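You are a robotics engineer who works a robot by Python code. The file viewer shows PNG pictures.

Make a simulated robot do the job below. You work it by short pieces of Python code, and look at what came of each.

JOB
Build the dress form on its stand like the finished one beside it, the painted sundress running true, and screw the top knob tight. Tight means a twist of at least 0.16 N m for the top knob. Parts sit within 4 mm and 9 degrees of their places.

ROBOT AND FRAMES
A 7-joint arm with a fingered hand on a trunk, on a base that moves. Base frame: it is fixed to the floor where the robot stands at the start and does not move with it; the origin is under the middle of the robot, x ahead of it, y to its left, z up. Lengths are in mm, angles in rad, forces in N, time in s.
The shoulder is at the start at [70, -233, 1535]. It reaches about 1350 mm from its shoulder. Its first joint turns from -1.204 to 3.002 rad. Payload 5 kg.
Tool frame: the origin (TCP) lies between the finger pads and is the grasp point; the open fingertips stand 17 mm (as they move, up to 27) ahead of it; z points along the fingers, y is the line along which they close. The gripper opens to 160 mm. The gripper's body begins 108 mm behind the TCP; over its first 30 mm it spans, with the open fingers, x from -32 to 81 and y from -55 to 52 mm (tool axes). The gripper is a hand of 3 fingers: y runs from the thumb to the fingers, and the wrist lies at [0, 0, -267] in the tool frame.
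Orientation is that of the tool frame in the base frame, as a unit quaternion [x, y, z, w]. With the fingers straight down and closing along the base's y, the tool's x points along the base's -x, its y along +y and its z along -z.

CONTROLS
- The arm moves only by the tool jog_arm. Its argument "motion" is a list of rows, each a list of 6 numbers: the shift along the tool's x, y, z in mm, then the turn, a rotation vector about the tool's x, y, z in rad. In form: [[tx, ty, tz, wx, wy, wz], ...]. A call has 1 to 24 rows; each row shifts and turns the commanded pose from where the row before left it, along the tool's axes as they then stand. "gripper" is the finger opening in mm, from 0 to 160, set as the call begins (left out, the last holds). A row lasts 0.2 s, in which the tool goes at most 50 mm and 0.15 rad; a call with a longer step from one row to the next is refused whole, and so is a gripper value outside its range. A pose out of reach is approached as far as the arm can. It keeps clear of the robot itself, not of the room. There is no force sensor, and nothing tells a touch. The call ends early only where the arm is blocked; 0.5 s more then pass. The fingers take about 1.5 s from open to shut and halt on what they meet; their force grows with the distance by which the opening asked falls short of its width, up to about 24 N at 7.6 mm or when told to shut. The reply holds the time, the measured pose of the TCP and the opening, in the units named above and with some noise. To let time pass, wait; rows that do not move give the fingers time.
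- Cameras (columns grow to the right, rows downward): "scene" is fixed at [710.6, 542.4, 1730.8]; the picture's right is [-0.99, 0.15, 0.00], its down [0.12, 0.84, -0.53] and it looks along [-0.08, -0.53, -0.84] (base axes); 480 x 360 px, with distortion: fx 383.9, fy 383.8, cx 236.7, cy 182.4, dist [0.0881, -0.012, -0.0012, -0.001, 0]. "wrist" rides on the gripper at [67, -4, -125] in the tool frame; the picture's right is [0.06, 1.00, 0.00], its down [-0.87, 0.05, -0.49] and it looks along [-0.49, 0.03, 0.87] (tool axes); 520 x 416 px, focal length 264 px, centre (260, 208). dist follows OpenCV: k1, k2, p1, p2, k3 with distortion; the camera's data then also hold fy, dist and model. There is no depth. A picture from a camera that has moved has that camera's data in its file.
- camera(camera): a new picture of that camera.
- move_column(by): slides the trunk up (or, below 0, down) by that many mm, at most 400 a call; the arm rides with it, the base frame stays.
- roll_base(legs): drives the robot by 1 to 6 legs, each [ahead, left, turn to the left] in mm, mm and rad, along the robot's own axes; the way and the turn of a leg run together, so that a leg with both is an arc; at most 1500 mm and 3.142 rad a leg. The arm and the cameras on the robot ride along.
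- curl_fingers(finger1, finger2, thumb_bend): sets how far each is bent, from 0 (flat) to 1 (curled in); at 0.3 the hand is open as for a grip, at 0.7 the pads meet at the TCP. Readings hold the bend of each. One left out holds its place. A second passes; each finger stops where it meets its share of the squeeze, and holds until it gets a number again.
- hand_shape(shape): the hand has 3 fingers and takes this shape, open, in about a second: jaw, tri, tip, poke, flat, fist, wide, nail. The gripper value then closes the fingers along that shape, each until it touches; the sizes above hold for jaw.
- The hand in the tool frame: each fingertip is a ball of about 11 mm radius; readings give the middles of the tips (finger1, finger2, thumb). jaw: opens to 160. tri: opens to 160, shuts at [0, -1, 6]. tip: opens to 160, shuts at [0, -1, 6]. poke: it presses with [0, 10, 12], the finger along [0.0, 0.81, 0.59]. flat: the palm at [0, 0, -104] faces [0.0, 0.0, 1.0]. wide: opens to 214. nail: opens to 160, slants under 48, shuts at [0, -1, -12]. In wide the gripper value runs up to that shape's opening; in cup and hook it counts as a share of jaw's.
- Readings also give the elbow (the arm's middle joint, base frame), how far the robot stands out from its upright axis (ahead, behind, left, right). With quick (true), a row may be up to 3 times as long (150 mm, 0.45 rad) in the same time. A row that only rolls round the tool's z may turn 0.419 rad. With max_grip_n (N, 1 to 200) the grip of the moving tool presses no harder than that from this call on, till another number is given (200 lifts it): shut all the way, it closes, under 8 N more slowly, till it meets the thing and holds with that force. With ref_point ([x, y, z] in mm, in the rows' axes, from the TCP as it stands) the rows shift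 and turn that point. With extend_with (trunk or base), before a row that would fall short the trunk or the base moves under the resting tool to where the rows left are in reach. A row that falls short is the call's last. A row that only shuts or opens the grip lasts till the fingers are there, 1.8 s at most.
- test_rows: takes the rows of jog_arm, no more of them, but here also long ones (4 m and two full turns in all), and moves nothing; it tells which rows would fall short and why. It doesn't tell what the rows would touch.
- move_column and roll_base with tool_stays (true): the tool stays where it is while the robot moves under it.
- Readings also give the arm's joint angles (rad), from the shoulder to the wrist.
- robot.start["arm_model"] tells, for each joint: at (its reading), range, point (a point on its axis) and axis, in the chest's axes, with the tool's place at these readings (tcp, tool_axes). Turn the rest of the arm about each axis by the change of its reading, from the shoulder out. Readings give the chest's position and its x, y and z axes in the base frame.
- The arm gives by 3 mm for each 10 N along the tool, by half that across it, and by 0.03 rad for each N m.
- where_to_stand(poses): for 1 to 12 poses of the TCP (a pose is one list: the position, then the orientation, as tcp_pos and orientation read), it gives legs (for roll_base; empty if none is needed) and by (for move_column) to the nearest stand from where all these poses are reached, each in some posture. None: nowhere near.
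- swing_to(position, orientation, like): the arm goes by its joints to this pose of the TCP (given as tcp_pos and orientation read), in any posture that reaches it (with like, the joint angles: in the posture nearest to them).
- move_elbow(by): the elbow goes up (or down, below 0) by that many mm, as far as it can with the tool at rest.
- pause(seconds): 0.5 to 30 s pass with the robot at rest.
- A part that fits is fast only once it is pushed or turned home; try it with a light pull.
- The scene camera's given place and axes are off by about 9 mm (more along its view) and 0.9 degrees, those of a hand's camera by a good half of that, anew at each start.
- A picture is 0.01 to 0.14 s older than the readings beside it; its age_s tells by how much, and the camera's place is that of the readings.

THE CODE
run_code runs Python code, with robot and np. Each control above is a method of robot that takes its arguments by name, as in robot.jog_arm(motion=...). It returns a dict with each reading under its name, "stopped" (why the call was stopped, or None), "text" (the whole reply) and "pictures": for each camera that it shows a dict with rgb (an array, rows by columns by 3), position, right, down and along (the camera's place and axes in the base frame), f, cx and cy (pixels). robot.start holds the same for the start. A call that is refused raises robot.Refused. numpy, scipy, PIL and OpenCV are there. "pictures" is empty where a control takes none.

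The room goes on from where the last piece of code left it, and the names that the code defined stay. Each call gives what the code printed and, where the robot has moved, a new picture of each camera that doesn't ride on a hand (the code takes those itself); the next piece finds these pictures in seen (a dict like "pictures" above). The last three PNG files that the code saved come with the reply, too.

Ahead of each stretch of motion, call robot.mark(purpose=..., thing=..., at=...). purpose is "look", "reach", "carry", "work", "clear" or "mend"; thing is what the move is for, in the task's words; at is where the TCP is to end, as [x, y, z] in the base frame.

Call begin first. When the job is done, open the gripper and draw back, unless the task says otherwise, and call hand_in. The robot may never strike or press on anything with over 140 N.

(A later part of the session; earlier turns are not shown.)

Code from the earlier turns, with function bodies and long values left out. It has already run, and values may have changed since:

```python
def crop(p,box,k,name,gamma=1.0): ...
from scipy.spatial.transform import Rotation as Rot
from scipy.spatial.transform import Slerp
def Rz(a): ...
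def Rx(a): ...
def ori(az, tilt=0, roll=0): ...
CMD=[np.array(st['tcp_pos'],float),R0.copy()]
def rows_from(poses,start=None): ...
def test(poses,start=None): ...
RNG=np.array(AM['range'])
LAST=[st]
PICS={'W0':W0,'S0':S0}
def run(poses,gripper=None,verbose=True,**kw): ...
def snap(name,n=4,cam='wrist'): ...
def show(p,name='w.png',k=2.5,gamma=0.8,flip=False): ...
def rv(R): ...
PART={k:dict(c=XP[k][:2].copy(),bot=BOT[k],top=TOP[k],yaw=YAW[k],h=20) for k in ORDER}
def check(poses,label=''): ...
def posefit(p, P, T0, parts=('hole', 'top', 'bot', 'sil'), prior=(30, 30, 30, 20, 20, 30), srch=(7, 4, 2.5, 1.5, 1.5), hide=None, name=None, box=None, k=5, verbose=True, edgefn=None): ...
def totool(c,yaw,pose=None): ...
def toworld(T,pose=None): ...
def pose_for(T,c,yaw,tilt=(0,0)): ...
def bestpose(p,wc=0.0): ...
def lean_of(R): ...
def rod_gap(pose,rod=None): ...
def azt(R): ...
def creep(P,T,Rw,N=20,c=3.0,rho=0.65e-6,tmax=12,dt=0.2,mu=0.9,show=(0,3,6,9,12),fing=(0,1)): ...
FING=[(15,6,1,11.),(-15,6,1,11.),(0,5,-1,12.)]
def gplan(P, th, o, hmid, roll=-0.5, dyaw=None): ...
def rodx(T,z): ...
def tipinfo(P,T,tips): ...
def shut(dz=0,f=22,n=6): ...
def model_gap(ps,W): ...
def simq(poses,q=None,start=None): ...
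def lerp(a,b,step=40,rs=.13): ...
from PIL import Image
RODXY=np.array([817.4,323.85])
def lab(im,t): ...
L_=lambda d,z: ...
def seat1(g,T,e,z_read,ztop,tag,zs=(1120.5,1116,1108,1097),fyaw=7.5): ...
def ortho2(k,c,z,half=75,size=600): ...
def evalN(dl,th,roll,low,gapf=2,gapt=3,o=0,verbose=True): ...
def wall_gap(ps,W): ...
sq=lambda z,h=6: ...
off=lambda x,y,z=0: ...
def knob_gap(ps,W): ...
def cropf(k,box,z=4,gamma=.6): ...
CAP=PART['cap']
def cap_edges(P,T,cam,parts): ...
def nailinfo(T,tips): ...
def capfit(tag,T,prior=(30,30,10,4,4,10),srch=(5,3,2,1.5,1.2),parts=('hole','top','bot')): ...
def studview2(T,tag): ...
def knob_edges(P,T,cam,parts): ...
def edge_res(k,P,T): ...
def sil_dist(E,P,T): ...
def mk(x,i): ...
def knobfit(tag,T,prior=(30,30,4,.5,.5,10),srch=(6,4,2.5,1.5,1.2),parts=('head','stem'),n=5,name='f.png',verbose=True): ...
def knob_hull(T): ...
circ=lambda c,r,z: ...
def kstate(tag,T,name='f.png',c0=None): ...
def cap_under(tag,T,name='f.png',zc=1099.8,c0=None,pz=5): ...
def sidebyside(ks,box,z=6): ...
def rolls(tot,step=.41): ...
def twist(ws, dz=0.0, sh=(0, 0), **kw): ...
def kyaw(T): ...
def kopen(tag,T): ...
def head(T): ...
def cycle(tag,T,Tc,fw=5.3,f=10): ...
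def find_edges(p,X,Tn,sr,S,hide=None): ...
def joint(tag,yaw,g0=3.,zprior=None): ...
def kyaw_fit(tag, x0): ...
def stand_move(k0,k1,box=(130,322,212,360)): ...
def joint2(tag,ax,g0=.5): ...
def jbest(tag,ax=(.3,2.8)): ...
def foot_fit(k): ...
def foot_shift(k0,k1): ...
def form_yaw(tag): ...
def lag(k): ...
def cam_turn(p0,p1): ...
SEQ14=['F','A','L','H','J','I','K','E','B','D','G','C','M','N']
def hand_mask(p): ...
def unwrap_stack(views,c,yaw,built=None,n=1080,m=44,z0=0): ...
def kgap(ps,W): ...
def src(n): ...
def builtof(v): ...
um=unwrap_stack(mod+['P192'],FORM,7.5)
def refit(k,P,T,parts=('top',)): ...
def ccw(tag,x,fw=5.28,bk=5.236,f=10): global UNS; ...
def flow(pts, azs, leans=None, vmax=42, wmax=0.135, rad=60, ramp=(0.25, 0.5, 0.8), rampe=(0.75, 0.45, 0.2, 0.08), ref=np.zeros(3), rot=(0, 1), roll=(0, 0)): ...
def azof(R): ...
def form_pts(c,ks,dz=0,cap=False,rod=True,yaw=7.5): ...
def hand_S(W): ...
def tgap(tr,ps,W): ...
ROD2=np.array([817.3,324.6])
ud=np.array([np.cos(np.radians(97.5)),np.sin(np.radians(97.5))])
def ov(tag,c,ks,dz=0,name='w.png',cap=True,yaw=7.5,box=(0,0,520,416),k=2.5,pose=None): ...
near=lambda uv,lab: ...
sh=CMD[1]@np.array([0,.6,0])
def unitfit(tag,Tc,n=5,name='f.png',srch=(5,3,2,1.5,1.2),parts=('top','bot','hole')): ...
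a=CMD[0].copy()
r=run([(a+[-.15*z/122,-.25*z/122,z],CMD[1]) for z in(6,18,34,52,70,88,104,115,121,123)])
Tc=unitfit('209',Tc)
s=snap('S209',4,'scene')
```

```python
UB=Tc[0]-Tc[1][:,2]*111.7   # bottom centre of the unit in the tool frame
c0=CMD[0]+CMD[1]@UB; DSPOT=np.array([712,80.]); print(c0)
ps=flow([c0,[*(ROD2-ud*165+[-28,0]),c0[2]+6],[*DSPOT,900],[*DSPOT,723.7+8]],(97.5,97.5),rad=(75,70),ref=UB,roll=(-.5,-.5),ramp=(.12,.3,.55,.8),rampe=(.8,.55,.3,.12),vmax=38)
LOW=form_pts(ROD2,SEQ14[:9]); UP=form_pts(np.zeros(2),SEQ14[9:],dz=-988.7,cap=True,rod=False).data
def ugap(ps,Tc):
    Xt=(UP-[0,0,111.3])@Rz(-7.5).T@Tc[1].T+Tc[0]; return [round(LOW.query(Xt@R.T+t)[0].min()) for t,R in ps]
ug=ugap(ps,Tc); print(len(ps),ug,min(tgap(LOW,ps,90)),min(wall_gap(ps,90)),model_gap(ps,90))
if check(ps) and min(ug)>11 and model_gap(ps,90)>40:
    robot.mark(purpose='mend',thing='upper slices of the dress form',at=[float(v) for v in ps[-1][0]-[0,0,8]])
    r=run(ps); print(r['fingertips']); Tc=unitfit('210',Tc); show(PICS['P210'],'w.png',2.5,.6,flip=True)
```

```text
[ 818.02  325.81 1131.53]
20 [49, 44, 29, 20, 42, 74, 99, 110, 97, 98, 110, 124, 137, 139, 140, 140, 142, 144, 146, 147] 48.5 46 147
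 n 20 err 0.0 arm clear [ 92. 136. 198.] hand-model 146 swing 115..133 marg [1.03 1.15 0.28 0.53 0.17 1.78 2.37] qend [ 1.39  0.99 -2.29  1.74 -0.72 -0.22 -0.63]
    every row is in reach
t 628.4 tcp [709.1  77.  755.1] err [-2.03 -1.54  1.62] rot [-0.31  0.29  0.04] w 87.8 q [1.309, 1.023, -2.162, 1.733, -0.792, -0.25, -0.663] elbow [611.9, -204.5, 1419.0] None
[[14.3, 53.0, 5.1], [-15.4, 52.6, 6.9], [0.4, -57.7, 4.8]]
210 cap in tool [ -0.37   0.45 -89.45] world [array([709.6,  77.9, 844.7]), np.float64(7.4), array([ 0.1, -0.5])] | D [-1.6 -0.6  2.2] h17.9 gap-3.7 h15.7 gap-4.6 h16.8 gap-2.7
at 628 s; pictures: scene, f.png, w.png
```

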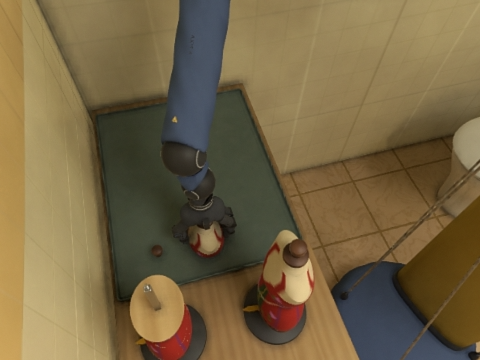

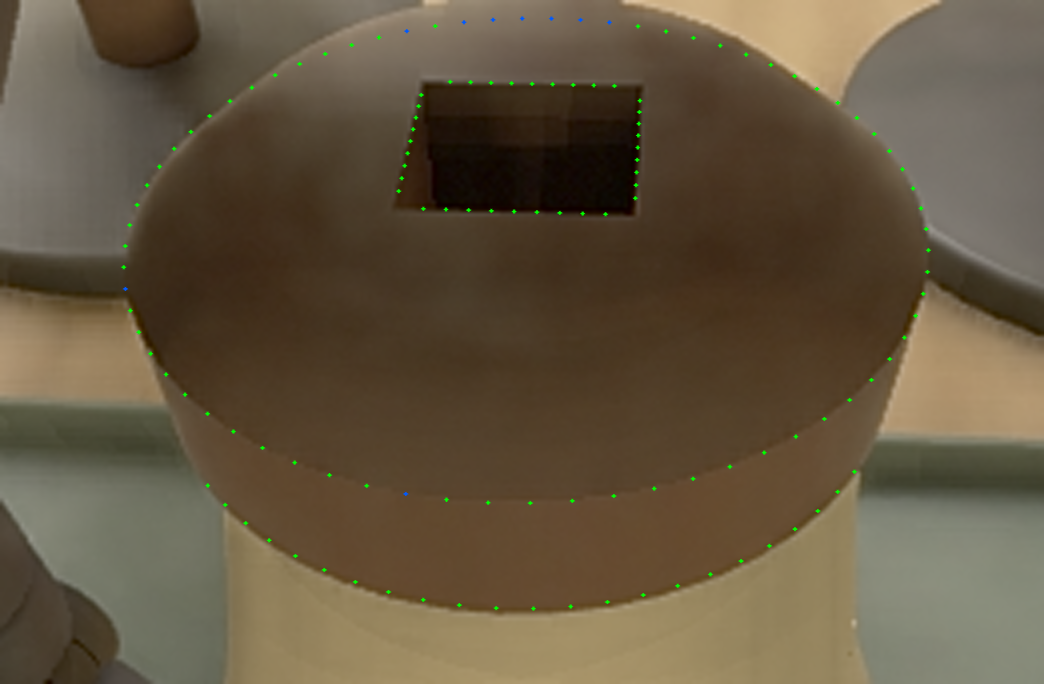

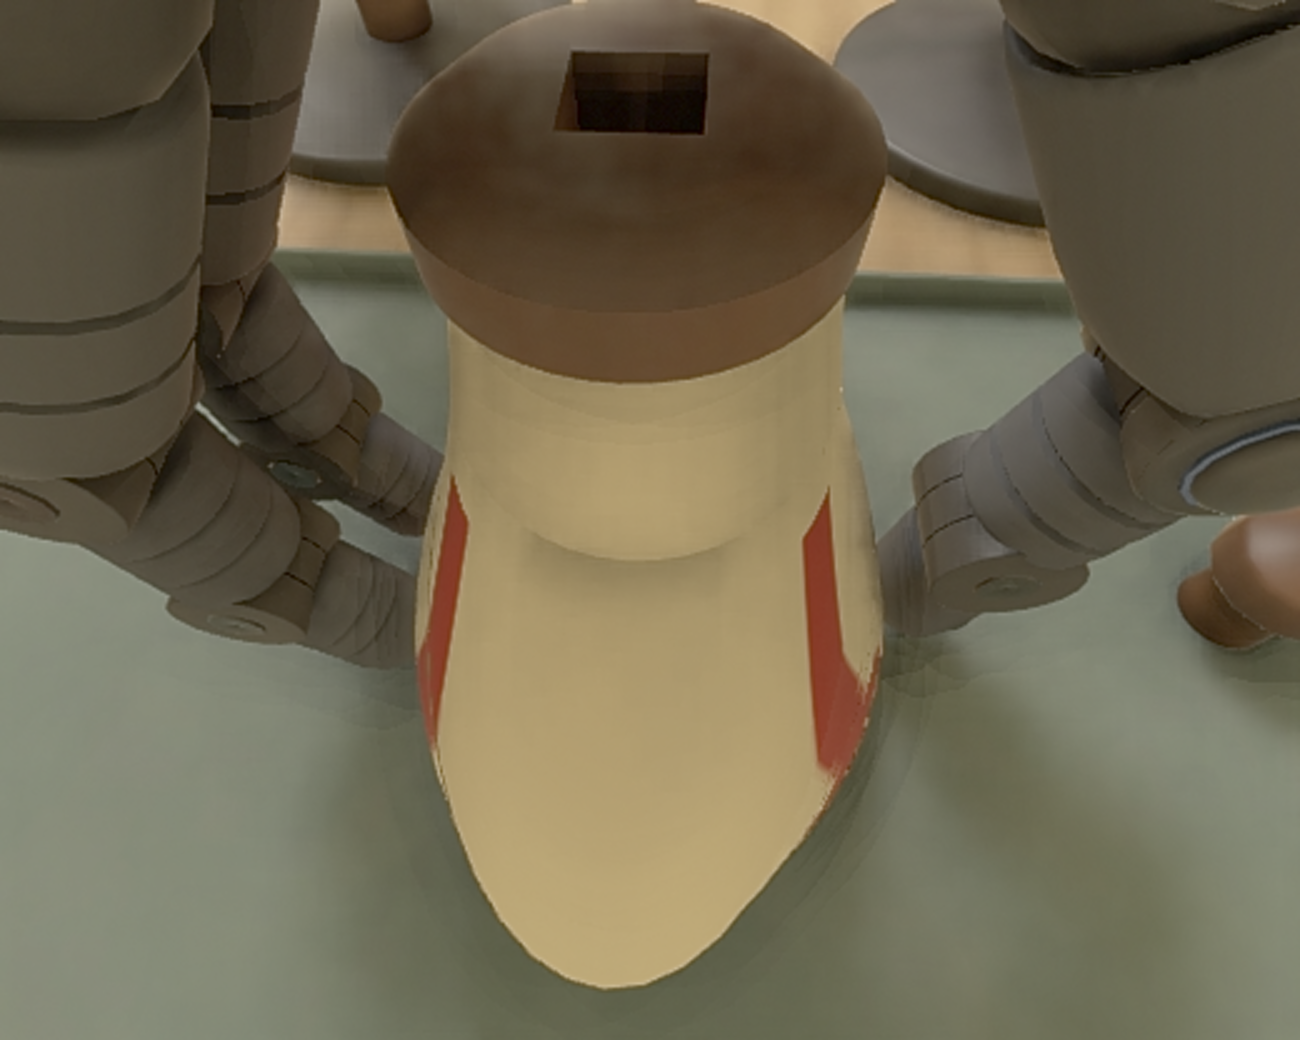

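```python
a=CMD[0].copy(); r=run([(a-[0,0,z],CMD[1]) for z in(4,7.2,9,10)]); Tc=unitfit('211',Tc,n=3)
if toworld(Tc,bestpose(PICS['P211']))[0][2]<836.8:
    r=run([(CMD[0].copy(),CMD[1])],gripper=112,max_grip_n=200); Tc=unitfit('212',Tc); UW=toworld(Tc,bestpose(PICS['P212'])); UCMD=(CMD[0].copy(),CMD[1].copy()); TcU=Tc
```

```text
t 629.3 tcp [709.4  77.2 747.6] err [-1.73 -1.34  4.12] rot [-0.31  0.29 -0.12] w 87.8 q [1.295, 1.014, -2.161, 1.719, -0.778, -0.25, -0.668] elbow [613.3, -198.8, 1416.7] None
211 cap in tool [ -0.34   0.37 -89.66] world [array([709.8,  78.5, 836.5]), np.float64(7.6), array([ 0.1, -0.4])] | D [-1.3 -0.7  2. ] h17.7 gap-3.6 h15.6 gap-4.5 h16.6 gap-2.8
t 630.7 tcp [708.7  77.5 745.1] err [-2.43 -1.04  1.62] rot [-0.31  0.29 -0.12] w 112.2 q [1.293, 1.012, -2.161, 1.716, -0.777, -0.25, -0.67] elbow [610.9, -202.5, 1412.4] None
212 cap in tool [ -0.64   0.48 -91.31] world [array([709.1,  78.4, 836.5]), np.float64(7.2), array([ 0. , -0.1])] | D [-1.1 -0.6  0.4] h14.2 gap8.8 h14.1 gap8.3 h14.9 gap7.6
at 631 s; pictures: scene, f.png
```

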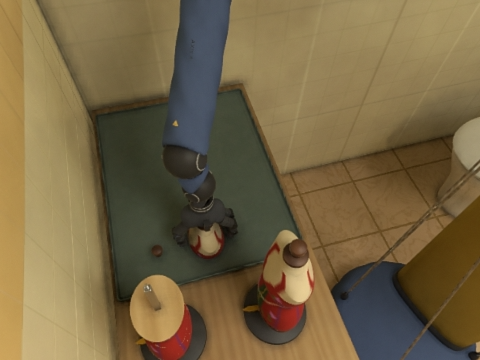

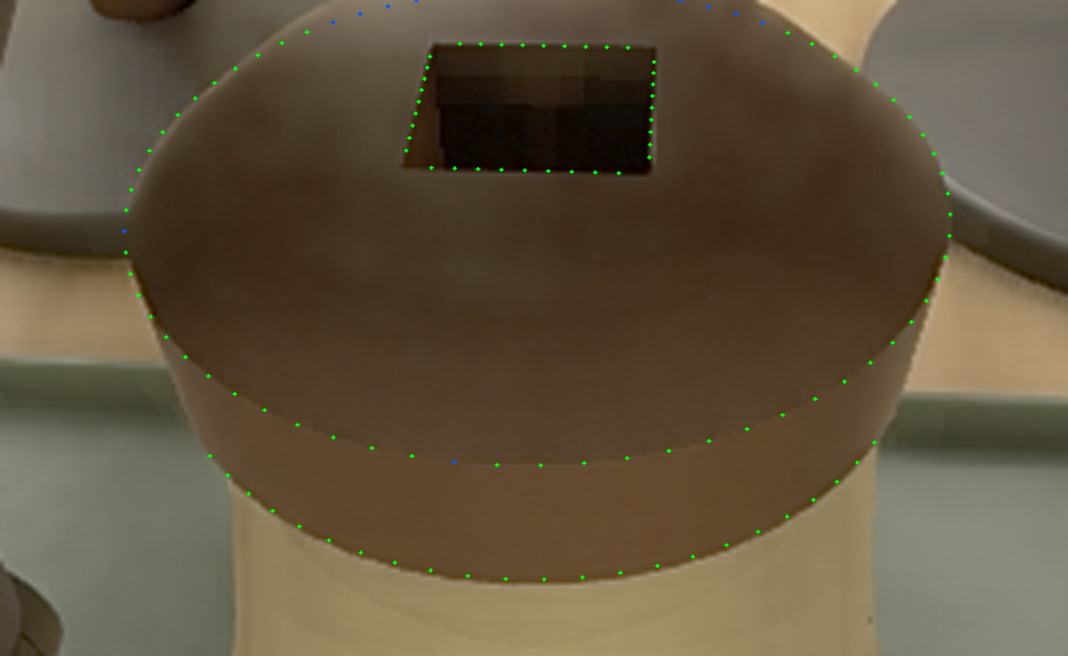

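```python
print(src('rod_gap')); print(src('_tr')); print(FING)
PB=PART['B']
for th,o,hm in((16,8,13),(16,10,13),(15,12,13),(18,6,12.5),(14,14,13),(12,20,15),(20,3,12)):
    gg=gplan(PB,th,o,hm,roll=-.5); T=gg['T']; tip=T[0]+T[1][:,2]*(1116-988.7); shl=T[0]+T[1][:,2]*(1100.3-988.7)
    tips=[(F[0],y,F[1]) for F,y in zip(FING,gg['ys'])]
    print(th,o,hm,'dyaw %.1f w %.1f'%(gg['dyaw'],gg['w']),'T',T[0].round(1),'tip',tip.round(1),'shoulder',shl.round(1),'x at -104 %.1f'%rodx(T,-104)[0],tipinfo(PB,T,tips))
    print('     ',creep(PB,T,gg['R'],N=22,tmax=9,show=(0,3,9)))
```

```text
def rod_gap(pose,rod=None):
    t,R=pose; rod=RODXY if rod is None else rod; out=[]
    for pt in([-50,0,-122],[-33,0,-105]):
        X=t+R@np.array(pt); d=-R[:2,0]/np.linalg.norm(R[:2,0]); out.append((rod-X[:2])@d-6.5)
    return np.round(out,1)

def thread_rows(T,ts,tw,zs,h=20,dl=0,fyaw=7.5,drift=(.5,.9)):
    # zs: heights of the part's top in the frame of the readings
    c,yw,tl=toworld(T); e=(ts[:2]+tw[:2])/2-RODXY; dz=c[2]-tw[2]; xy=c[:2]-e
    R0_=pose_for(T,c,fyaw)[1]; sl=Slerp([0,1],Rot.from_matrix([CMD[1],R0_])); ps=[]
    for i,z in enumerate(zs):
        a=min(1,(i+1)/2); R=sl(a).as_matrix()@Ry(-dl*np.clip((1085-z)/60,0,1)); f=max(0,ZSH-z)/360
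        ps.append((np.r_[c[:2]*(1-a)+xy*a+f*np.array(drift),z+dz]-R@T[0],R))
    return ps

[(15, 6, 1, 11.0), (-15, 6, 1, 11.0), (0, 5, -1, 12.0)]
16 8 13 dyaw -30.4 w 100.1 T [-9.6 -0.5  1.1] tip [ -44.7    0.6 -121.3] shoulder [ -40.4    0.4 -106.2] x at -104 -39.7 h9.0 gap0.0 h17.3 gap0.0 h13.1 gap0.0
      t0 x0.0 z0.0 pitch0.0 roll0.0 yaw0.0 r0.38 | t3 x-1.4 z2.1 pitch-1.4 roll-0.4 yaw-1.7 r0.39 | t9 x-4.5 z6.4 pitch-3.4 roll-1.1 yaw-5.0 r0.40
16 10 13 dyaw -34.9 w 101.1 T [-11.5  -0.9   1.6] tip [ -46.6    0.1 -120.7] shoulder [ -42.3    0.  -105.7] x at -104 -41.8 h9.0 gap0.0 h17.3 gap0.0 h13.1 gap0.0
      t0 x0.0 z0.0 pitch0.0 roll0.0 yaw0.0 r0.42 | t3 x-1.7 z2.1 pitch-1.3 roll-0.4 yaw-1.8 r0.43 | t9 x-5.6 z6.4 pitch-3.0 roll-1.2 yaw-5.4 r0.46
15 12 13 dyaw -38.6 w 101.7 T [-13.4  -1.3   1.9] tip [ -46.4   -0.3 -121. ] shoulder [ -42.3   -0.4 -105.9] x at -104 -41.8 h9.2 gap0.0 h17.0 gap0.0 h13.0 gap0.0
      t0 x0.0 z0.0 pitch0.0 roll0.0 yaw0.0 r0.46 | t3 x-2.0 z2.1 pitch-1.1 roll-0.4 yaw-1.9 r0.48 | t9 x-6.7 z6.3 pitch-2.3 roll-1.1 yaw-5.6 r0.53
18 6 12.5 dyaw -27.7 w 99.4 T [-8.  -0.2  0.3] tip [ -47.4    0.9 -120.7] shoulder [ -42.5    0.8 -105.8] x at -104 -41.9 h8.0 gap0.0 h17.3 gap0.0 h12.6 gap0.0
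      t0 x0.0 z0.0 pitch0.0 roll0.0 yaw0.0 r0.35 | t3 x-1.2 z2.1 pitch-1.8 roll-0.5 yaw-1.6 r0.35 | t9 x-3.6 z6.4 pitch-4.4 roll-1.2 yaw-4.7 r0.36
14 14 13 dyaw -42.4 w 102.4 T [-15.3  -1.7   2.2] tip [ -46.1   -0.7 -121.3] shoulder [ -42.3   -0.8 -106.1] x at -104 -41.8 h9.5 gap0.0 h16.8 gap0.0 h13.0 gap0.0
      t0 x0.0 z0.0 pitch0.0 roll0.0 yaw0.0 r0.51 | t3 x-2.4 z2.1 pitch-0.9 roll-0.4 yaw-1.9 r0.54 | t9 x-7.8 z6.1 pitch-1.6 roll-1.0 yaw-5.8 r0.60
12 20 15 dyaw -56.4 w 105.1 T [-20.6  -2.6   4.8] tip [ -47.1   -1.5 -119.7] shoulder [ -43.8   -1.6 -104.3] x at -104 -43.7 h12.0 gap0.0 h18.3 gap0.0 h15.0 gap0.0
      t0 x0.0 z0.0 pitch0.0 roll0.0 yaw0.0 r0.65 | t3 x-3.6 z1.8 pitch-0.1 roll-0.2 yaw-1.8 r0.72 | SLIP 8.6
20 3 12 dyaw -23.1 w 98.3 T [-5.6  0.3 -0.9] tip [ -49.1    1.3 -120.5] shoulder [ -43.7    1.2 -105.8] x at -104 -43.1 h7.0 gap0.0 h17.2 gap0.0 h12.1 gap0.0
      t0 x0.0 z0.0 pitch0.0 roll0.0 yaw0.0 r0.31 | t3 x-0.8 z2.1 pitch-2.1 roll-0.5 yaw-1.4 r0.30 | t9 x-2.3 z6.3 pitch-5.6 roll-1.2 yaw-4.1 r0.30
at 631 s; pictures: none, as the robot has not moved
```

```python
for k in('P63','P103b','P108b','P113b','P117b','P121b','P125b'):
    bp=bestpose(PICS[k]); Tr=totool([*(RODXY+([0,0] if k!='P125b' else [0,0])),1115.4],7.5,bp)
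    print(k,'lean %.1f'%lean_of(bp[1]),'tip',Tr[0].round(1),'x at -105,-122,-150',[rodx(Tr,z).round(1) for z in(-105,-122,-150)],rod_gap(bp))
for th,o,hm,dy in((16,8,13,0),(16,8,13,-10),(18,8,12.5,0),(18,8,12.5,-10),(20,8,12,0),(20,8,12,-10),(20,6,12,-10),(22,5,12,-10),(20,10,12,-10),(24,3,12,-10),(24,0,12,-10)):
    gg=gplan(PB,th,o,hm,roll=-.5,dyaw=dy); T=gg['T']; tip=T[0]+T[1][:,2]*(1116-988.7); shl=T[0]+T[1][:,2]*(1100.3-988.7)
    tips=[(F[0],y,F[1]) for F,y in zip(FING,gg['ys'])]
    print(th,o,hm,'dyaw %.1f w %.1f'%(gg['dyaw'],gg['w']),'T',T[0].round(1),'tip',tip.round(1),'x at -104 %.1f'%rodx(T,-104)[0],gg['ys'].round(1),tipinfo(PB,T,tips))
    print('     ',creep(PB,T,gg['R'],N=22,tmax=9,show=(0,3,9)))
```

```text
P63 lean 13.8 tip [ -61.6   -0.3 -150.1] x at -105,-122,-150 [array([-50.5,  -0.7]), array([-54.7,  -0.5]), array([-61.6,  -0.3])] [-1.9 10.5]
P103b lean 14.6 tip [ -73.7    0.1 -209.5] x at -105,-122,-150 [array([-46.6,  -1.4]), array([-51. ,  -1.1]), array([-58.2,  -0.7])] [-5.6  6.6]
P108b lean 15.5 tip [ -69.3    2.5 -187.3] x at -105,-122,-150 [array([-46.6,   0.9]), array([-51.3,   1.2]), array([-59. ,   1.7])] [-5.3  6.6]
P113b lean 14.1 tip [ -64.4    2.  -171.8] x at -105,-122,-150 [array([-47.8,   0.4]), array([-52. ,   0.8]), array([-59. ,   1.5])] [-4.6  7.8]
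P117b lean 12.9 tip [ -59.     0.6 -155.6] x at -105,-122,-150 [array([-47.4,  -0.4]), array([-51.3,  -0.1]), array([-57.7,   0.5])] [-5.2  7.6]
P121b lean 13.6 tip [ -56.1    2.2 -135.4] x at -105,-122,-150 [array([-48.9,   1. ]), array([-52.9,   1.7]), array([-59.6,   2.8])] [-3.7  8.9]
P125b lean 13.7 tip [ -57.6    2.2 -119.9] x at -105,-122,-150 [array([-54.1,   1.6]), array([-58.1,   2.3]), array([-64.8,   3.5])] [ 1.4 14. ]
16 8 13 dyaw 0.0 w 95.0 T [-9.6  0.7  1.1] tip [ -44.7    1.7 -121.3] x at -104 -39.8 [ 56.1  60.9 -59.5] h9.0 gap-0.0 h17.3 gap0.0 h13.1 gap0.0
      t0 x0.0 z0.0 pitch0.0 roll0.0 yaw0.0 r0.26 | t3 x-1.3 z2.1 pitch-0.9 roll0.0 yaw-0.0 r0.26 | t9 x-4.2 z6.4 pitch-2.1 roll0.1 yaw-0.1 r0.27
16 8 13 dyaw -10.0 w 95.6 T [-9.6  0.2  1.1] tip [ -44.7    1.3 -121.3] x at -104 -39.8 [ 57.2  60.4 -59.8] h9.0 gap-0.0 h17.3 gap0.0 h13.1 gap0.0
      t0 x0.0 z0.0 pitch0.0 roll0.0 yaw0.0 r0.29 | t3 x-1.3 z2.1 pitch-1.0 roll-0.1 yaw-0.7 r0.29 | t9 x-4.2 z6.4 pitch-2.4 roll-0.4 yaw-1.9 r0.30
18 8 12.5 dyaw 0.0 w 94.8 T [-9.9  0.7  0.9] tip [ -49.3    1.7 -120.1] x at -104 -44.0 [ 55.8  60.9 -59.4] h7.9 gap0.0 h17.3 gap0.0 h12.6 gap0.0
      t0 x0.0 z0.0 pitch0.0 roll0.0 yaw0.0 r0.27 | t3 x-1.4 z2.2 pitch-1.1 roll0.0 yaw-0.0 r0.27 | t9 x-4.3 z6.5 pitch-2.6 roll0.1 yaw-0.1 r0.27
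18 8 12.5 dyaw -10.0 w 95.4 T [-9.9  0.2  0.9] tip [ -49.3    1.3 -120.1] x at -104 -44.0 [ 56.9  60.4 -59.7] h8.0 gap-0.0 h17.3 gap0.0 h12.6 gap0.0
      t0 x0.0 z0.0 pitch0.0 roll0.0 yaw0.0 r0.29 | t3 x-1.4 z2.2 pitch-1.2 roll-0.2 yaw-0.7 r0.30 | t9 x-4.3 z6.5 pitch-2.9 roll-0.4 yaw-1.9 r0.31
20 8 12 dyaw 0.0 w 94.5 T [-10.3   0.6   0.8] tip [ -53.8    1.7 -118.8] x at -104 -48.4 [ 55.6  60.9 -59.3] h6.9 gap-0.0 h17.3 gap0.0 h12.1 gap0.0
      t0 x0.0 z0.0 pitch0.0 roll0.0 yaw0.0 r0.27 | t3 x-1.4 z2.2 pitch-1.2 roll0.0 yaw-0.0 r0.27 | t9 x-4.4 z6.5 pitch-3.1 roll0.1 yaw-0.1 r0.27
20 8 12 dyaw -10.0 w 95.1 T [-10.3   0.2   0.8] tip [ -53.8    1.2 -118.8] x at -104 -48.4 [ 56.7  60.4 -59.6] h7.0 gap0.0 h17.3 gap0.0 h12.1 gap0.0
      t0 x0.0 z0.0 pitch0.0 roll0.0 yaw0.0 r0.29 | t3 x-1.4 z2.2 pitch-1.4 roll-0.2 yaw-0.7 r0.30 | t9 x-4.4 z6.6 pitch-3.4 roll-0.5 yaw-1.9 r0.31
20 6 12 dyaw -10.0 w 95.5 T [-8.4  0.3  0.1] tip [ -51.9    1.3 -119.5] x at -104 -46.3 [ 57.2  60.3 -59.7] h7.0 gap0.0 h17.2 gap0.0 h12.1 gap0.0
      t0 x0.0 z0.0 pitch0.0 roll0.0 yaw0.0 r0.28 | t3 x-1.2 z2.2 pitch-1.6 roll-0.2 yaw-0.7 r0.28 | t9 x-3.6 z6.5 pitch-4.1 roll-0.5 yaw-1.9 r0.28
22 5 12 dyaw -10.0 w 95.6 T [-7.6  0.3  0.1] tip [ -55.3    1.4 -118. ] x at -104 -49.7 [ 57.3  60.3 -59.8] h6.5 gap0.0 h17.7 gap0.0 h12.1 gap0.0
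      t0 x0.0 z0.0 pitch0.0 roll0.0 yaw0.0 r0.28 | t3 x-1.1 z2.2 pitch-1.8 roll-0.2 yaw-0.7 r0.27 | t9 x-3.3 z6.5 pitch-4.9 roll-0.6 yaw-1.9 r0.28
20 10 12 dyaw -10.0 w 94.7 T [-12.1   0.1   1.5] tip [ -55.7    1.1 -118.1] x at -104 -50.5 [ 56.1  60.6 -59.4] h7.0 gap0.0 h17.3 gap0.0 h12.1 gap0.0
      t0 x0.0 z0.0 pitch0.0 roll0.0 yaw0.0 r0.31 | t3 x-1.7 z2.2 pitch-1.1 roll-0.2 yaw-0.7 r0.31 | t9 x-5.2 z6.6 pitch-2.8 roll-0.5 yaw-1.9 r0.33
24 3 12 dyaw -10.0 w 95.8 T [-6.   0.4 -0.5] tip [ -57.8    1.5 -116.8] x at -104 -52.1 [ 57.6  60.2 -59.9] h6.0 gap0.0 h18.2 gap0.0 h12.1 gap0.0
      t0 x0.0 z0.0 pitch0.0 roll0.0 yaw0.0 r0.26 | t3 x-0.9 z2.1 pitch-2.1 roll-0.2 yaw-0.7 r0.29 | t9 x-2.6 z6.4 pitch-5.9 roll-0.6 yaw-1.9 r0.27
24 0 12 dyaw -10.0 w 96.0 T [-3.3  0.6 -1.7] tip [ -55.     1.6 -118. ] x at -104 -48.8 [ 58.2  59.8 -60. ] h6.0 gap0.0 h18.2 gap0.0 h12.1 gap0.0
      t0 x0.0 z0.0 pitch0.0 roll0.0 yaw0.0 r0.27 | t3 x-0.5 z2.0 pitch-2.5 roll-0.2 yaw-0.7 r0.31 | t9 x-1.2 z6.0 pitch-6.9 roll-0.6 yaw-1.9 r0.29
at 631 s; pictures: none, as the robot has not moved
```

```python
def Bgrip(th,o,hm,dy,roll=-.5,gap=4):
    gg=gplan(PB,th,o,hm,roll=roll,dyaw=dy); yf=gg['ys'][:2].max()+gap; yt=gg['ys'][2]-gap; W=yf-yt-23; sh=(yf-11+yt+12)/2
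    return dict(k='B',P=PB,T=gg['T'],W=W,w=gg['w'],sh=sh,parts=('hole','top'),ys=gg['ys'])
for th,o,hm,dy in((20,7,11.5,-5),(20,7,11.5,-15),(17,10,12.5,-15)):
    gB=Bgrip(th,o,hm,dy); T=gB['T']; print(th,o,dy,'W',gB['W'],gB['sh'])
    A=lambda z,y:pose_for(T,[*ROD2,z],y)
    ps=lerp(CMD,(CMD[0]+[0,0,130],CMD[1])); ps+=lerp(ps[-1],A(1150,7.5)); n0=len(ps)
    ps+=[A(1150,7.5-180*s) for s in np.linspace(0,1,25)[1:]]; n1=len(ps); ps+=lerp(ps[-1],A(988.7,-172.5))
    Q,E=simq(ps); print(RNG.T) if th==17 else None
    for i in(n0-1,n0+5,n0+11,n0+17,n1-1,len(ps)-1): print('  ',np.round(azt(ps[i][1])),Q[i].round(2),E[i].round(1))
    print('  wall',wall_gap(ps[n0:],95),'model',model_gap(ps,95))
    print('  ',test(ps[n0-1:n0]+ps[n0+3:n1:4]+ps[n1:])['text'].split('\n')[0][:500])
```

```text
20 7 -5 W 104.7177322993012 1.049422334010778
   [102.  20.] [ 1.74  0.97 -1.88  1.81 -1.09  0.24 -0.53] [  0.   81.7 314.9 259.7 108.1]
   [57. 20.] [ 1.71  1.01 -1.83  2.   -1.09 -0.11  0.34] [  0.  155.4 265.  260.8 105.5]
   [12. 20.] [ 1.72  0.87 -1.83  2.05 -1.3  -0.32  1.32] [  0.  192.6 233.8 261.7 108.1]
   [-33.  20.] [ 1.84  0.64 -2.02  1.94 -1.44 -0.18  2.22] [  0.  171.6 245.9 261.8 119.4]
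   [-78.  20.] [ 1.89  0.49 -2.15  1.73 -1.46  0.13  2.88] [  0.  104.6 291.2 261.  128.4]
   [-78.  20.] [ 1.69  0.45 -2.21  1.62 -1.32 -0.01  2.89] [  0.  104.6 191.  114.8 131.2]
  wall [46, 50, 55, 60, 66, 73, 81, 90, 98, 105, 113, 119, 111, 104, 96, 90, 82, 75, 68, 62, 58, 54, 51, 48, 48, 48, 48, 48, 48] model 108
   every row is in reach
20 7 -15 W 105.10706721473036 0.6687689165331143
   [113.  20.] [ 1.75  0.94 -1.9   1.77 -1.12  0.31 -0.71] [  0.   65.  325.  259.5 109.4]
   [67. 20.] [ 1.71  1.02 -1.82  1.97 -1.07 -0.03  0.14] [  0.  141.2 275.5 260.6 105.4]
   [22. 20.] [ 1.71  0.92 -1.82  2.05 -1.24 -0.3   1.09] [  0.  189.2 237.4 261.6 107. ]
   [-23.  20.] [ 1.81  0.69 -1.97  1.97 -1.43 -0.24  2.04] [  0.  181.  239.6 261.8 116.4]
   [-68.  20.] [ 1.89  0.51 -2.13  1.78 -1.46  0.06  2.75] [  0.  121.3 280.1 261.3 127. ]
   [-68.  20.] [ 1.69  0.47 -2.2   1.67 -1.31 -0.09  2.75] [  0.  121.3 177.2 115.2 129.8]
  wall [42, 45, 49, 54, 59, 65, 71, 79, 87, 96, 103, 111, 118, 114, 106, 99, 92, 84, 77, 70, 64, 59, 55, 52, 52, 52, 52, 52, 52] model 112
   every row is in reach
17 10 -15 W 105.29774034523115 0.8398758803804611
[[-1.15 -0.4  -2.57  0.03 -1.47 -2.01 -3.  ]
 [ 2.97  2.57  2.57  2.51  1.47  2.01  3.  ]]
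   [112.  17.] [ 1.76  0.92 -1.9   1.77 -1.16  0.28 -0.7 ] [  0.   67.9 324.2 261.9 109.9]
   [67. 17.] [ 1.72  0.99 -1.83  1.95 -1.12 -0.01  0.16] [  0.  136.1 280.1 262.8 106.2]
   [22. 17.] [ 1.72  0.9  -1.82  2.03 -1.27 -0.24  1.09] [  0.  179.1 246.7 263.7 107.3]
   [-23.  17.] [ 1.76  0.72 -1.89  1.95 -1.46 -0.21  2.  ] [  0.  171.8 248.5 263.9 112.8]
   [-68.  17.] [ 1.87  0.55 -2.08  1.78 -1.45  0.05  2.73] [  0.  118.4 284.1 263.4 124.2]
   [-68.  17.] [ 1.67  0.51 -2.15  1.68 -1.3  -0.09  2.72] [  0.  118.4 179.4 114.2 127.1]
  wall [42, 45, 49, 54, 60, 66, 73, 80, 89, 97, 106, 114, 121, 116, 109, 101, 94, 86, 78, 71, 65, 59, 55, 51, 51, 51, 51, 51, 51] model 113
   every row is in reach
at 631 s; pictures: scene
```

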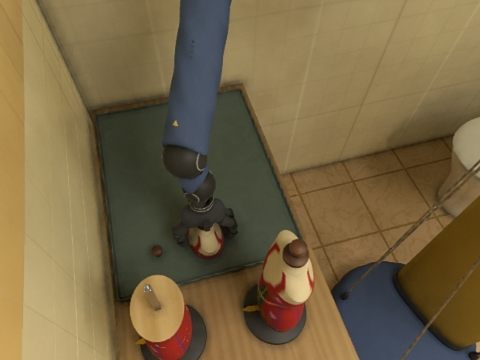

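```python
def flow2(pts,azs,leans=(0,0),rot=(0,1),roll=(0,0),vmax=46,wmax=.14,rad=60,ramp=(.35,.7),rampe=(.7,.35,.12),ref=np.zeros(3),rf=None):
    pts=[np.array(p,float) for p in pts]; P=[pts[0]]
    for i in range(1,len(pts)-1):
        a,b,c=pts[i-1:i+2]; ri=rad[i-1] if np.ndim(rad) else rad; r1=min(ri,np.linalg.norm(a-b)*(.5 if i>1 else .999)); r2=min(ri,np.linalg.norm(c-b)*(.5 if i<len(pts)-2 else .999))
        A=b+(a-b)/np.linalg.norm(a-b)*r1; C=b+(c-b)/np.linalg.norm(c-b)*r2
        P+=[(1-s)**2*A+2*s*(1-s)*b+s*s*C for s in np.linspace(0,1,16)]
    P=np.array(P+[pts[-1]]); S=np.r_[0,np.cumsum(np.linalg.norm(np.diff(P,axis=0),axis=1)+1e-9)]
    def at(u):
        v=np.clip((u-rot[0])/(rot[1]-rot[0]),0,1); v=.5*v+.5*v*v*(3-2*v)
        R=rf(v) if rf else ori(azs[0]+(azs[1]-azs[0])*v,leans[0]+(leans[1]-leans[0])*v)@Rx(roll[0]+(roll[1]-roll[0])*v)
        return np.array([np.interp(u*S[-1],S,P[:,j]) for j in range(3)])-R@ref,R
    U=np.linspace(0,1,300); D=[at(u) for u in U]
    cost=np.r_[0,np.cumsum([((np.linalg.norm(b[0]-a[0])/vmax)**4+(np.linalg.norm(rv(b[1]@a[1].T))/wmax)**4)**.25+1e-9 for a,b in zip(D[:-1],D[1:])])]
    n=max(0,int(np.ceil(cost[-1]-sum(ramp)-sum(rampe)))); w=np.r_[ramp,np.ones(n),rampe]
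    return [at(u) for u in np.interp(np.cumsum(w)/w.sum()*cost[-1],cost,U)]
gB=Bgrip(20,7,11.5,-13,gap=6); T=gB['T']; tB,RB=pose_for(T,[*ROD2,988.7],-172.5); azB=azof(RB); print(azB,tB,gB['W'],gB['sh'],gB['ys'])
bk=RB[:2,0]/np.linalg.norm(RB[:2,0]); hvB=tB+np.r_[bk*8,42]
a=CMD[0].copy(); WB=110
ps=flow2([a,a+[0,0,150],[795,235,1165],[*(hvB[:2]+bk*4),1172],hvB],(97.5,azB),(0,20),rot=(.155,.80),roll=(-.5,-.5),rad=(40,90,45))
UNIT=form_pts(UW[0][:2],SEQ14[9:],dz=723.9-988.7,cap=True,rod=False)
print(len(ps),np.array([[*t,azof(R)] for t,R in ps]).round())
print('unit',tgap(UNIT,ps[:10],WB),'\nlow',tgap(LOW,ps,WB),'\nwall',min(wall_gap(ps,WB)),'model',model_gap(ps,WB)); check(ps)
rw=np.array(rows_from(ps)); print(np.linalg.norm(rw[:,:3],axis=1).max(),np.linalg.norm(rw[:,3:],axis=1).max())
```

```text
-69.50000000000001 [814.05 332.9  985.46] 108.93427005038603 0.7413378126246926 [ 57.24  60.21 -59.73]
30 [[ 711.   79.  759.   98.]
 [ 711.   79.  791.   98.]
 [ 711.   79.  836.   98.]
 [ 712.   80.  874.   93.]
 [ 715.   86.  901.   85.]
 [ 720.   95.  922.   78.]
 [ 726.  106.  941.   70.]
 [ 731.  115.  957.   62.]
 [ 736.  124.  973.   54.]
 [ 740.  133.  988.   47.]
 [ 745.  142. 1003.   39.]
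 [ 749.  150. 1018.   31.]
 [ 754.  158. 1032.   23.]
 [ 758.  166. 1046.   16.]
 [ 762.  174. 1060.    8.]
 [ 767.  182. 1074.    0.]
 [ 771.  191. 1088.   -8.]
 [ 776.  199. 1103.  -15.]
 [ 780.  209. 1117.  -23.]
 [ 785.  221. 1131.  -31.]
 [ 790.  234. 1144.  -39.]
 [ 795.  251. 1156.  -46.]
 [ 799.  271. 1165.  -54.]
 [ 803.  296. 1169.  -62.]
 [ 808.  327. 1164.  -69.]
 [ 810.  343. 1125.  -70.]
 [ 811.  342. 1080.  -70.]
 [ 811.  341. 1049.  -70.]
 [ 811.  341. 1033.  -70.]
 [ 811.  340. 1027.  -70.]]
unit [np.float64(8.6), np.float64(19.5), np.float64(30.3), np.float64(44.2), np.float64(62.7), np.float64(80.9), np.float64(98.7), np.float64(117.0), np.float64(135.6), np.float64(149.4)] 
low [np.float64(151.0), np.float64(150.8), np.float64(151.0), np.float64(159.7), np.float64(160.0), np.float64(157.3), np.float64(156.1), np.float64(146.8), np.float64(127.9), np.float64(109.9), np.float64(92.3), np.float64(77.9), np.float64(68.2), np.float64(64.5), np.float64(67.1), np.float64(54.4), np.float64(43.6), np.float64(37.9), np.float64(29.7), np.float64(25.3), np.float64(21.8), np.float64(26.2), np.float64(35.3), np.float64(45.6), np.float64(57.0), np.float64(51.4), np.float64(46.6), np.float64(41.6), np.float64(27.1), np.float64(22.4)] 
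wall 46 model 101
 n 30 err 0.0 arm clear [120. 139. 155.] hand-model 106 swing 109..129 marg [1.02 0.86 0.37 0.42 0.01 1.72 0.2 ] qend [ 1.75  0.46 -2.19  1.69 -1.34 -0.03  2.8 ]
    every row is in reach
45.12062581696216 0.13666369084523494
at 631 s; pictures: scene
```

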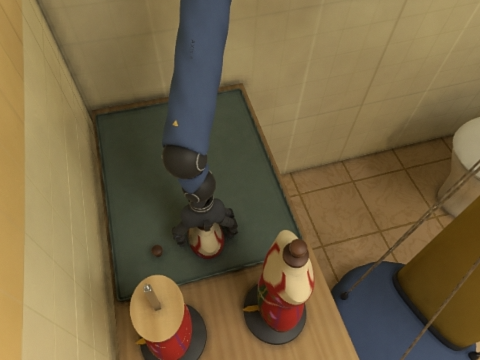

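```python
ps=flow2([a,a+[0,0,150],[790,212,1168],[*(hvB[:2]+bk*4),1168],hvB],(97.5,azB),(0,20),rot=(.155,.80),roll=(-.5,-.5),rad=(40,85,45))
lg=tgap(LOW,ps,WB); print(len(ps),min(lg[:-3]),min(wall_gap(ps,WB)),model_gap(ps,WB))
if check(ps) and min(lg[:-3])>22:
    robot.mark(purpose='mend',thing='slice that is on back to front',at=[float(v) for v in tB])
    run(ps[:23],gripper=WB); print(LAST[0]['tcp_pos'])
    run(ps[23:]); p=snap('P213',5); bp=bestpose(p)
    TB=posefit(p,PB,totool([*ROD2,988.7],-172.5,bp),parts=('top',),prior=(30,30,4,.7,.7,4),srch=(6,4,2.5,1.5,1.5),name='f.png'); print(TB[0],toworld(TB,bp),toworld(TB))
    show(p,'w.png',2.5,.6,flip=True)
```

```text
30 34.2 46 105
 n 30 err 0.0 arm clear [120. 139. 155.] hand-model 110 swing 109..129 marg [1.02 0.87 0.38 0.41 0.   1.73 0.2 ] qend [ 1.74  0.46 -2.19  1.69 -1.35 -0.03  2.8 ]
    every row is in reach
t 635.8 tcp [ 797.5  266.7 1166.4] err [-0.51  0.4  -0.91] rot [-0.36  0.34 -0.5 ] w 109.7 q [1.995, 0.651, -2.222, 1.957, -1.365, -0.009, 2.555] elbow [674.4, -19.4, 1701.7] None
[797.5, 266.7, 1166.4]
t 637.4 tcp [ 809.9  341.6 1027.8] err [-1.35  1.2   0.34] rot [-0.29  0.07 -0.1 ] w 109.7 q [1.775, 0.431, -2.271, 1.698, -1.278, -0.01, 2.819] elbow [707.7, 111.6, 1615.6] None
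fit dx [ 0.14  0.07  0.38 -0.03  0.05  0.76] sd [0.14 0.22 0.37 0.2  0.65 1.14] n 136 medres {np.str_('top'): 0.06}
[-3.98  1.02 41.81] (array([817.17, 324.52, 989.08]), np.float64(-171.74368669623402), array([-0.05, -0.03])) (array([818.87, 323.99, 989.55]), np.float64(-171.6983311277759), array([-0.11, -0.18]))
at 637 s; pictures: scene, f.png, w.png
```

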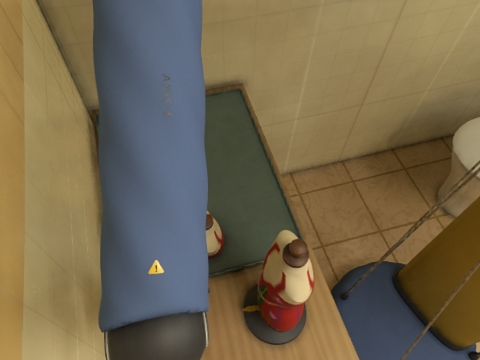

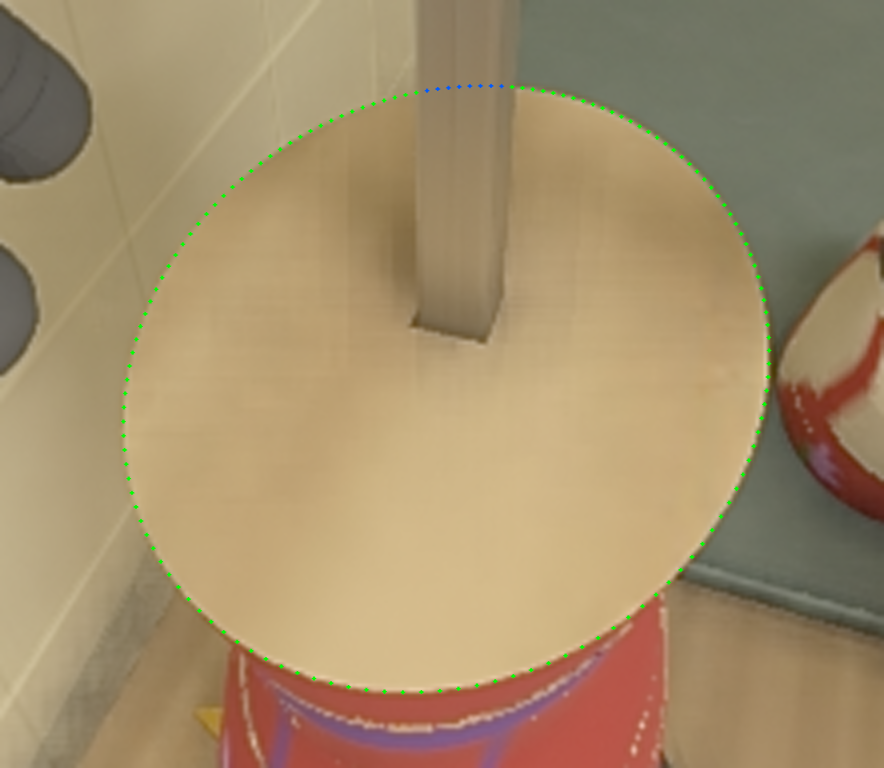

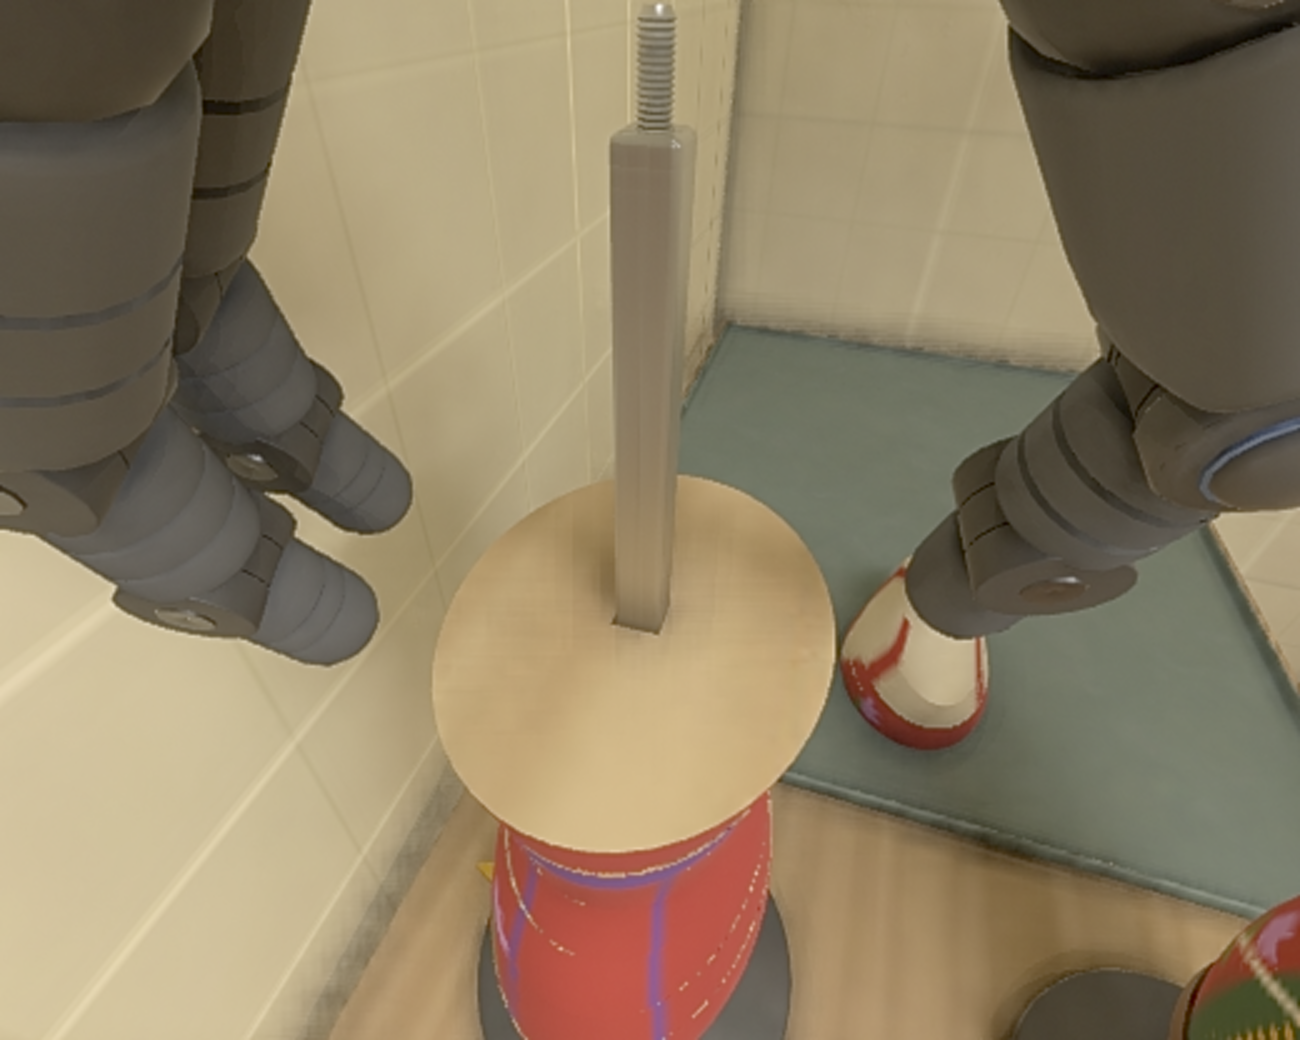

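```python
c,yw,_=toworld(TB); t,R=pose_for((gB['T'][0]-[0,.5,0],gB['T'][1]),c-[0,0,.4],-172.2); a=CMD[0].copy(); sl=Slerp([0,1],Rot.from_matrix([CMD[1],R]))
ps=[(np.r_[a[:2]+(t-a)[:2]*s,t[2]+(a[2]-t[2])*u],sl(s).as_matrix()) for s,u in((.3,.8),(.65,.48),(.92,.2),(1,.05),(1,0))]
run(ps); p=snap('P214',6); bp=bestpose(p)
TB=posefit(p,PB,gB['T'],parts=('top',),prior=(30,30,4,.7,.7,4),srch=(6,4,2.5,1.5,1.5),name='f.png'); print(TB[0],gB['T'][0],toworld(TB,bp),tipinfo(PB,TB,p['read']['fingertips']))
show(p,'w.png',2.5,.6,flip=True)
uo=unwrap_stack(['P213','P214','P193','P192'],ROD2,7.5,built=lambda v:8 if v in('P213','P214') else 13)
Image.fromarray(np.vstack([lab(um.copy(),'model')[44*4:44*12],np.zeros((8,um.shape[1],3),np.uint8),lab(uo.copy(),'mine')[44*4:44*12]])).resize((1500,990),Image.BICUBIC).save('a.png')
```

```text
t 638.7 tcp [814.7 332.  984.1] err [-1.34 -0.45 -1.82] rot [-0.29  0.07 -0.4 ] w 109.7 q [1.716, 0.435, -2.281, 1.656, -1.246, -0.051, 2.796] elbow [714.8, 112.4, 1585.7] None
fit dx [ 0.84 -0.93  1.17 -0.14  0.11  0.88] sd [0.23 0.24 0.32 0.18 0.66 1.54] n 132 medres {np.str_('top'): 0.1}
[-8.86 -0.46 -1.47] [-9.49  0.13  0.01] (array([817.4 , 324.84, 988.21]), np.float64(-171.53586308445077), array([0., 0.])) h4.5 gap8.6 h14.3 gap6.1 h10.6 gap6.1
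at 639 s; pictures: scene, f.png, w.png, a.png
```

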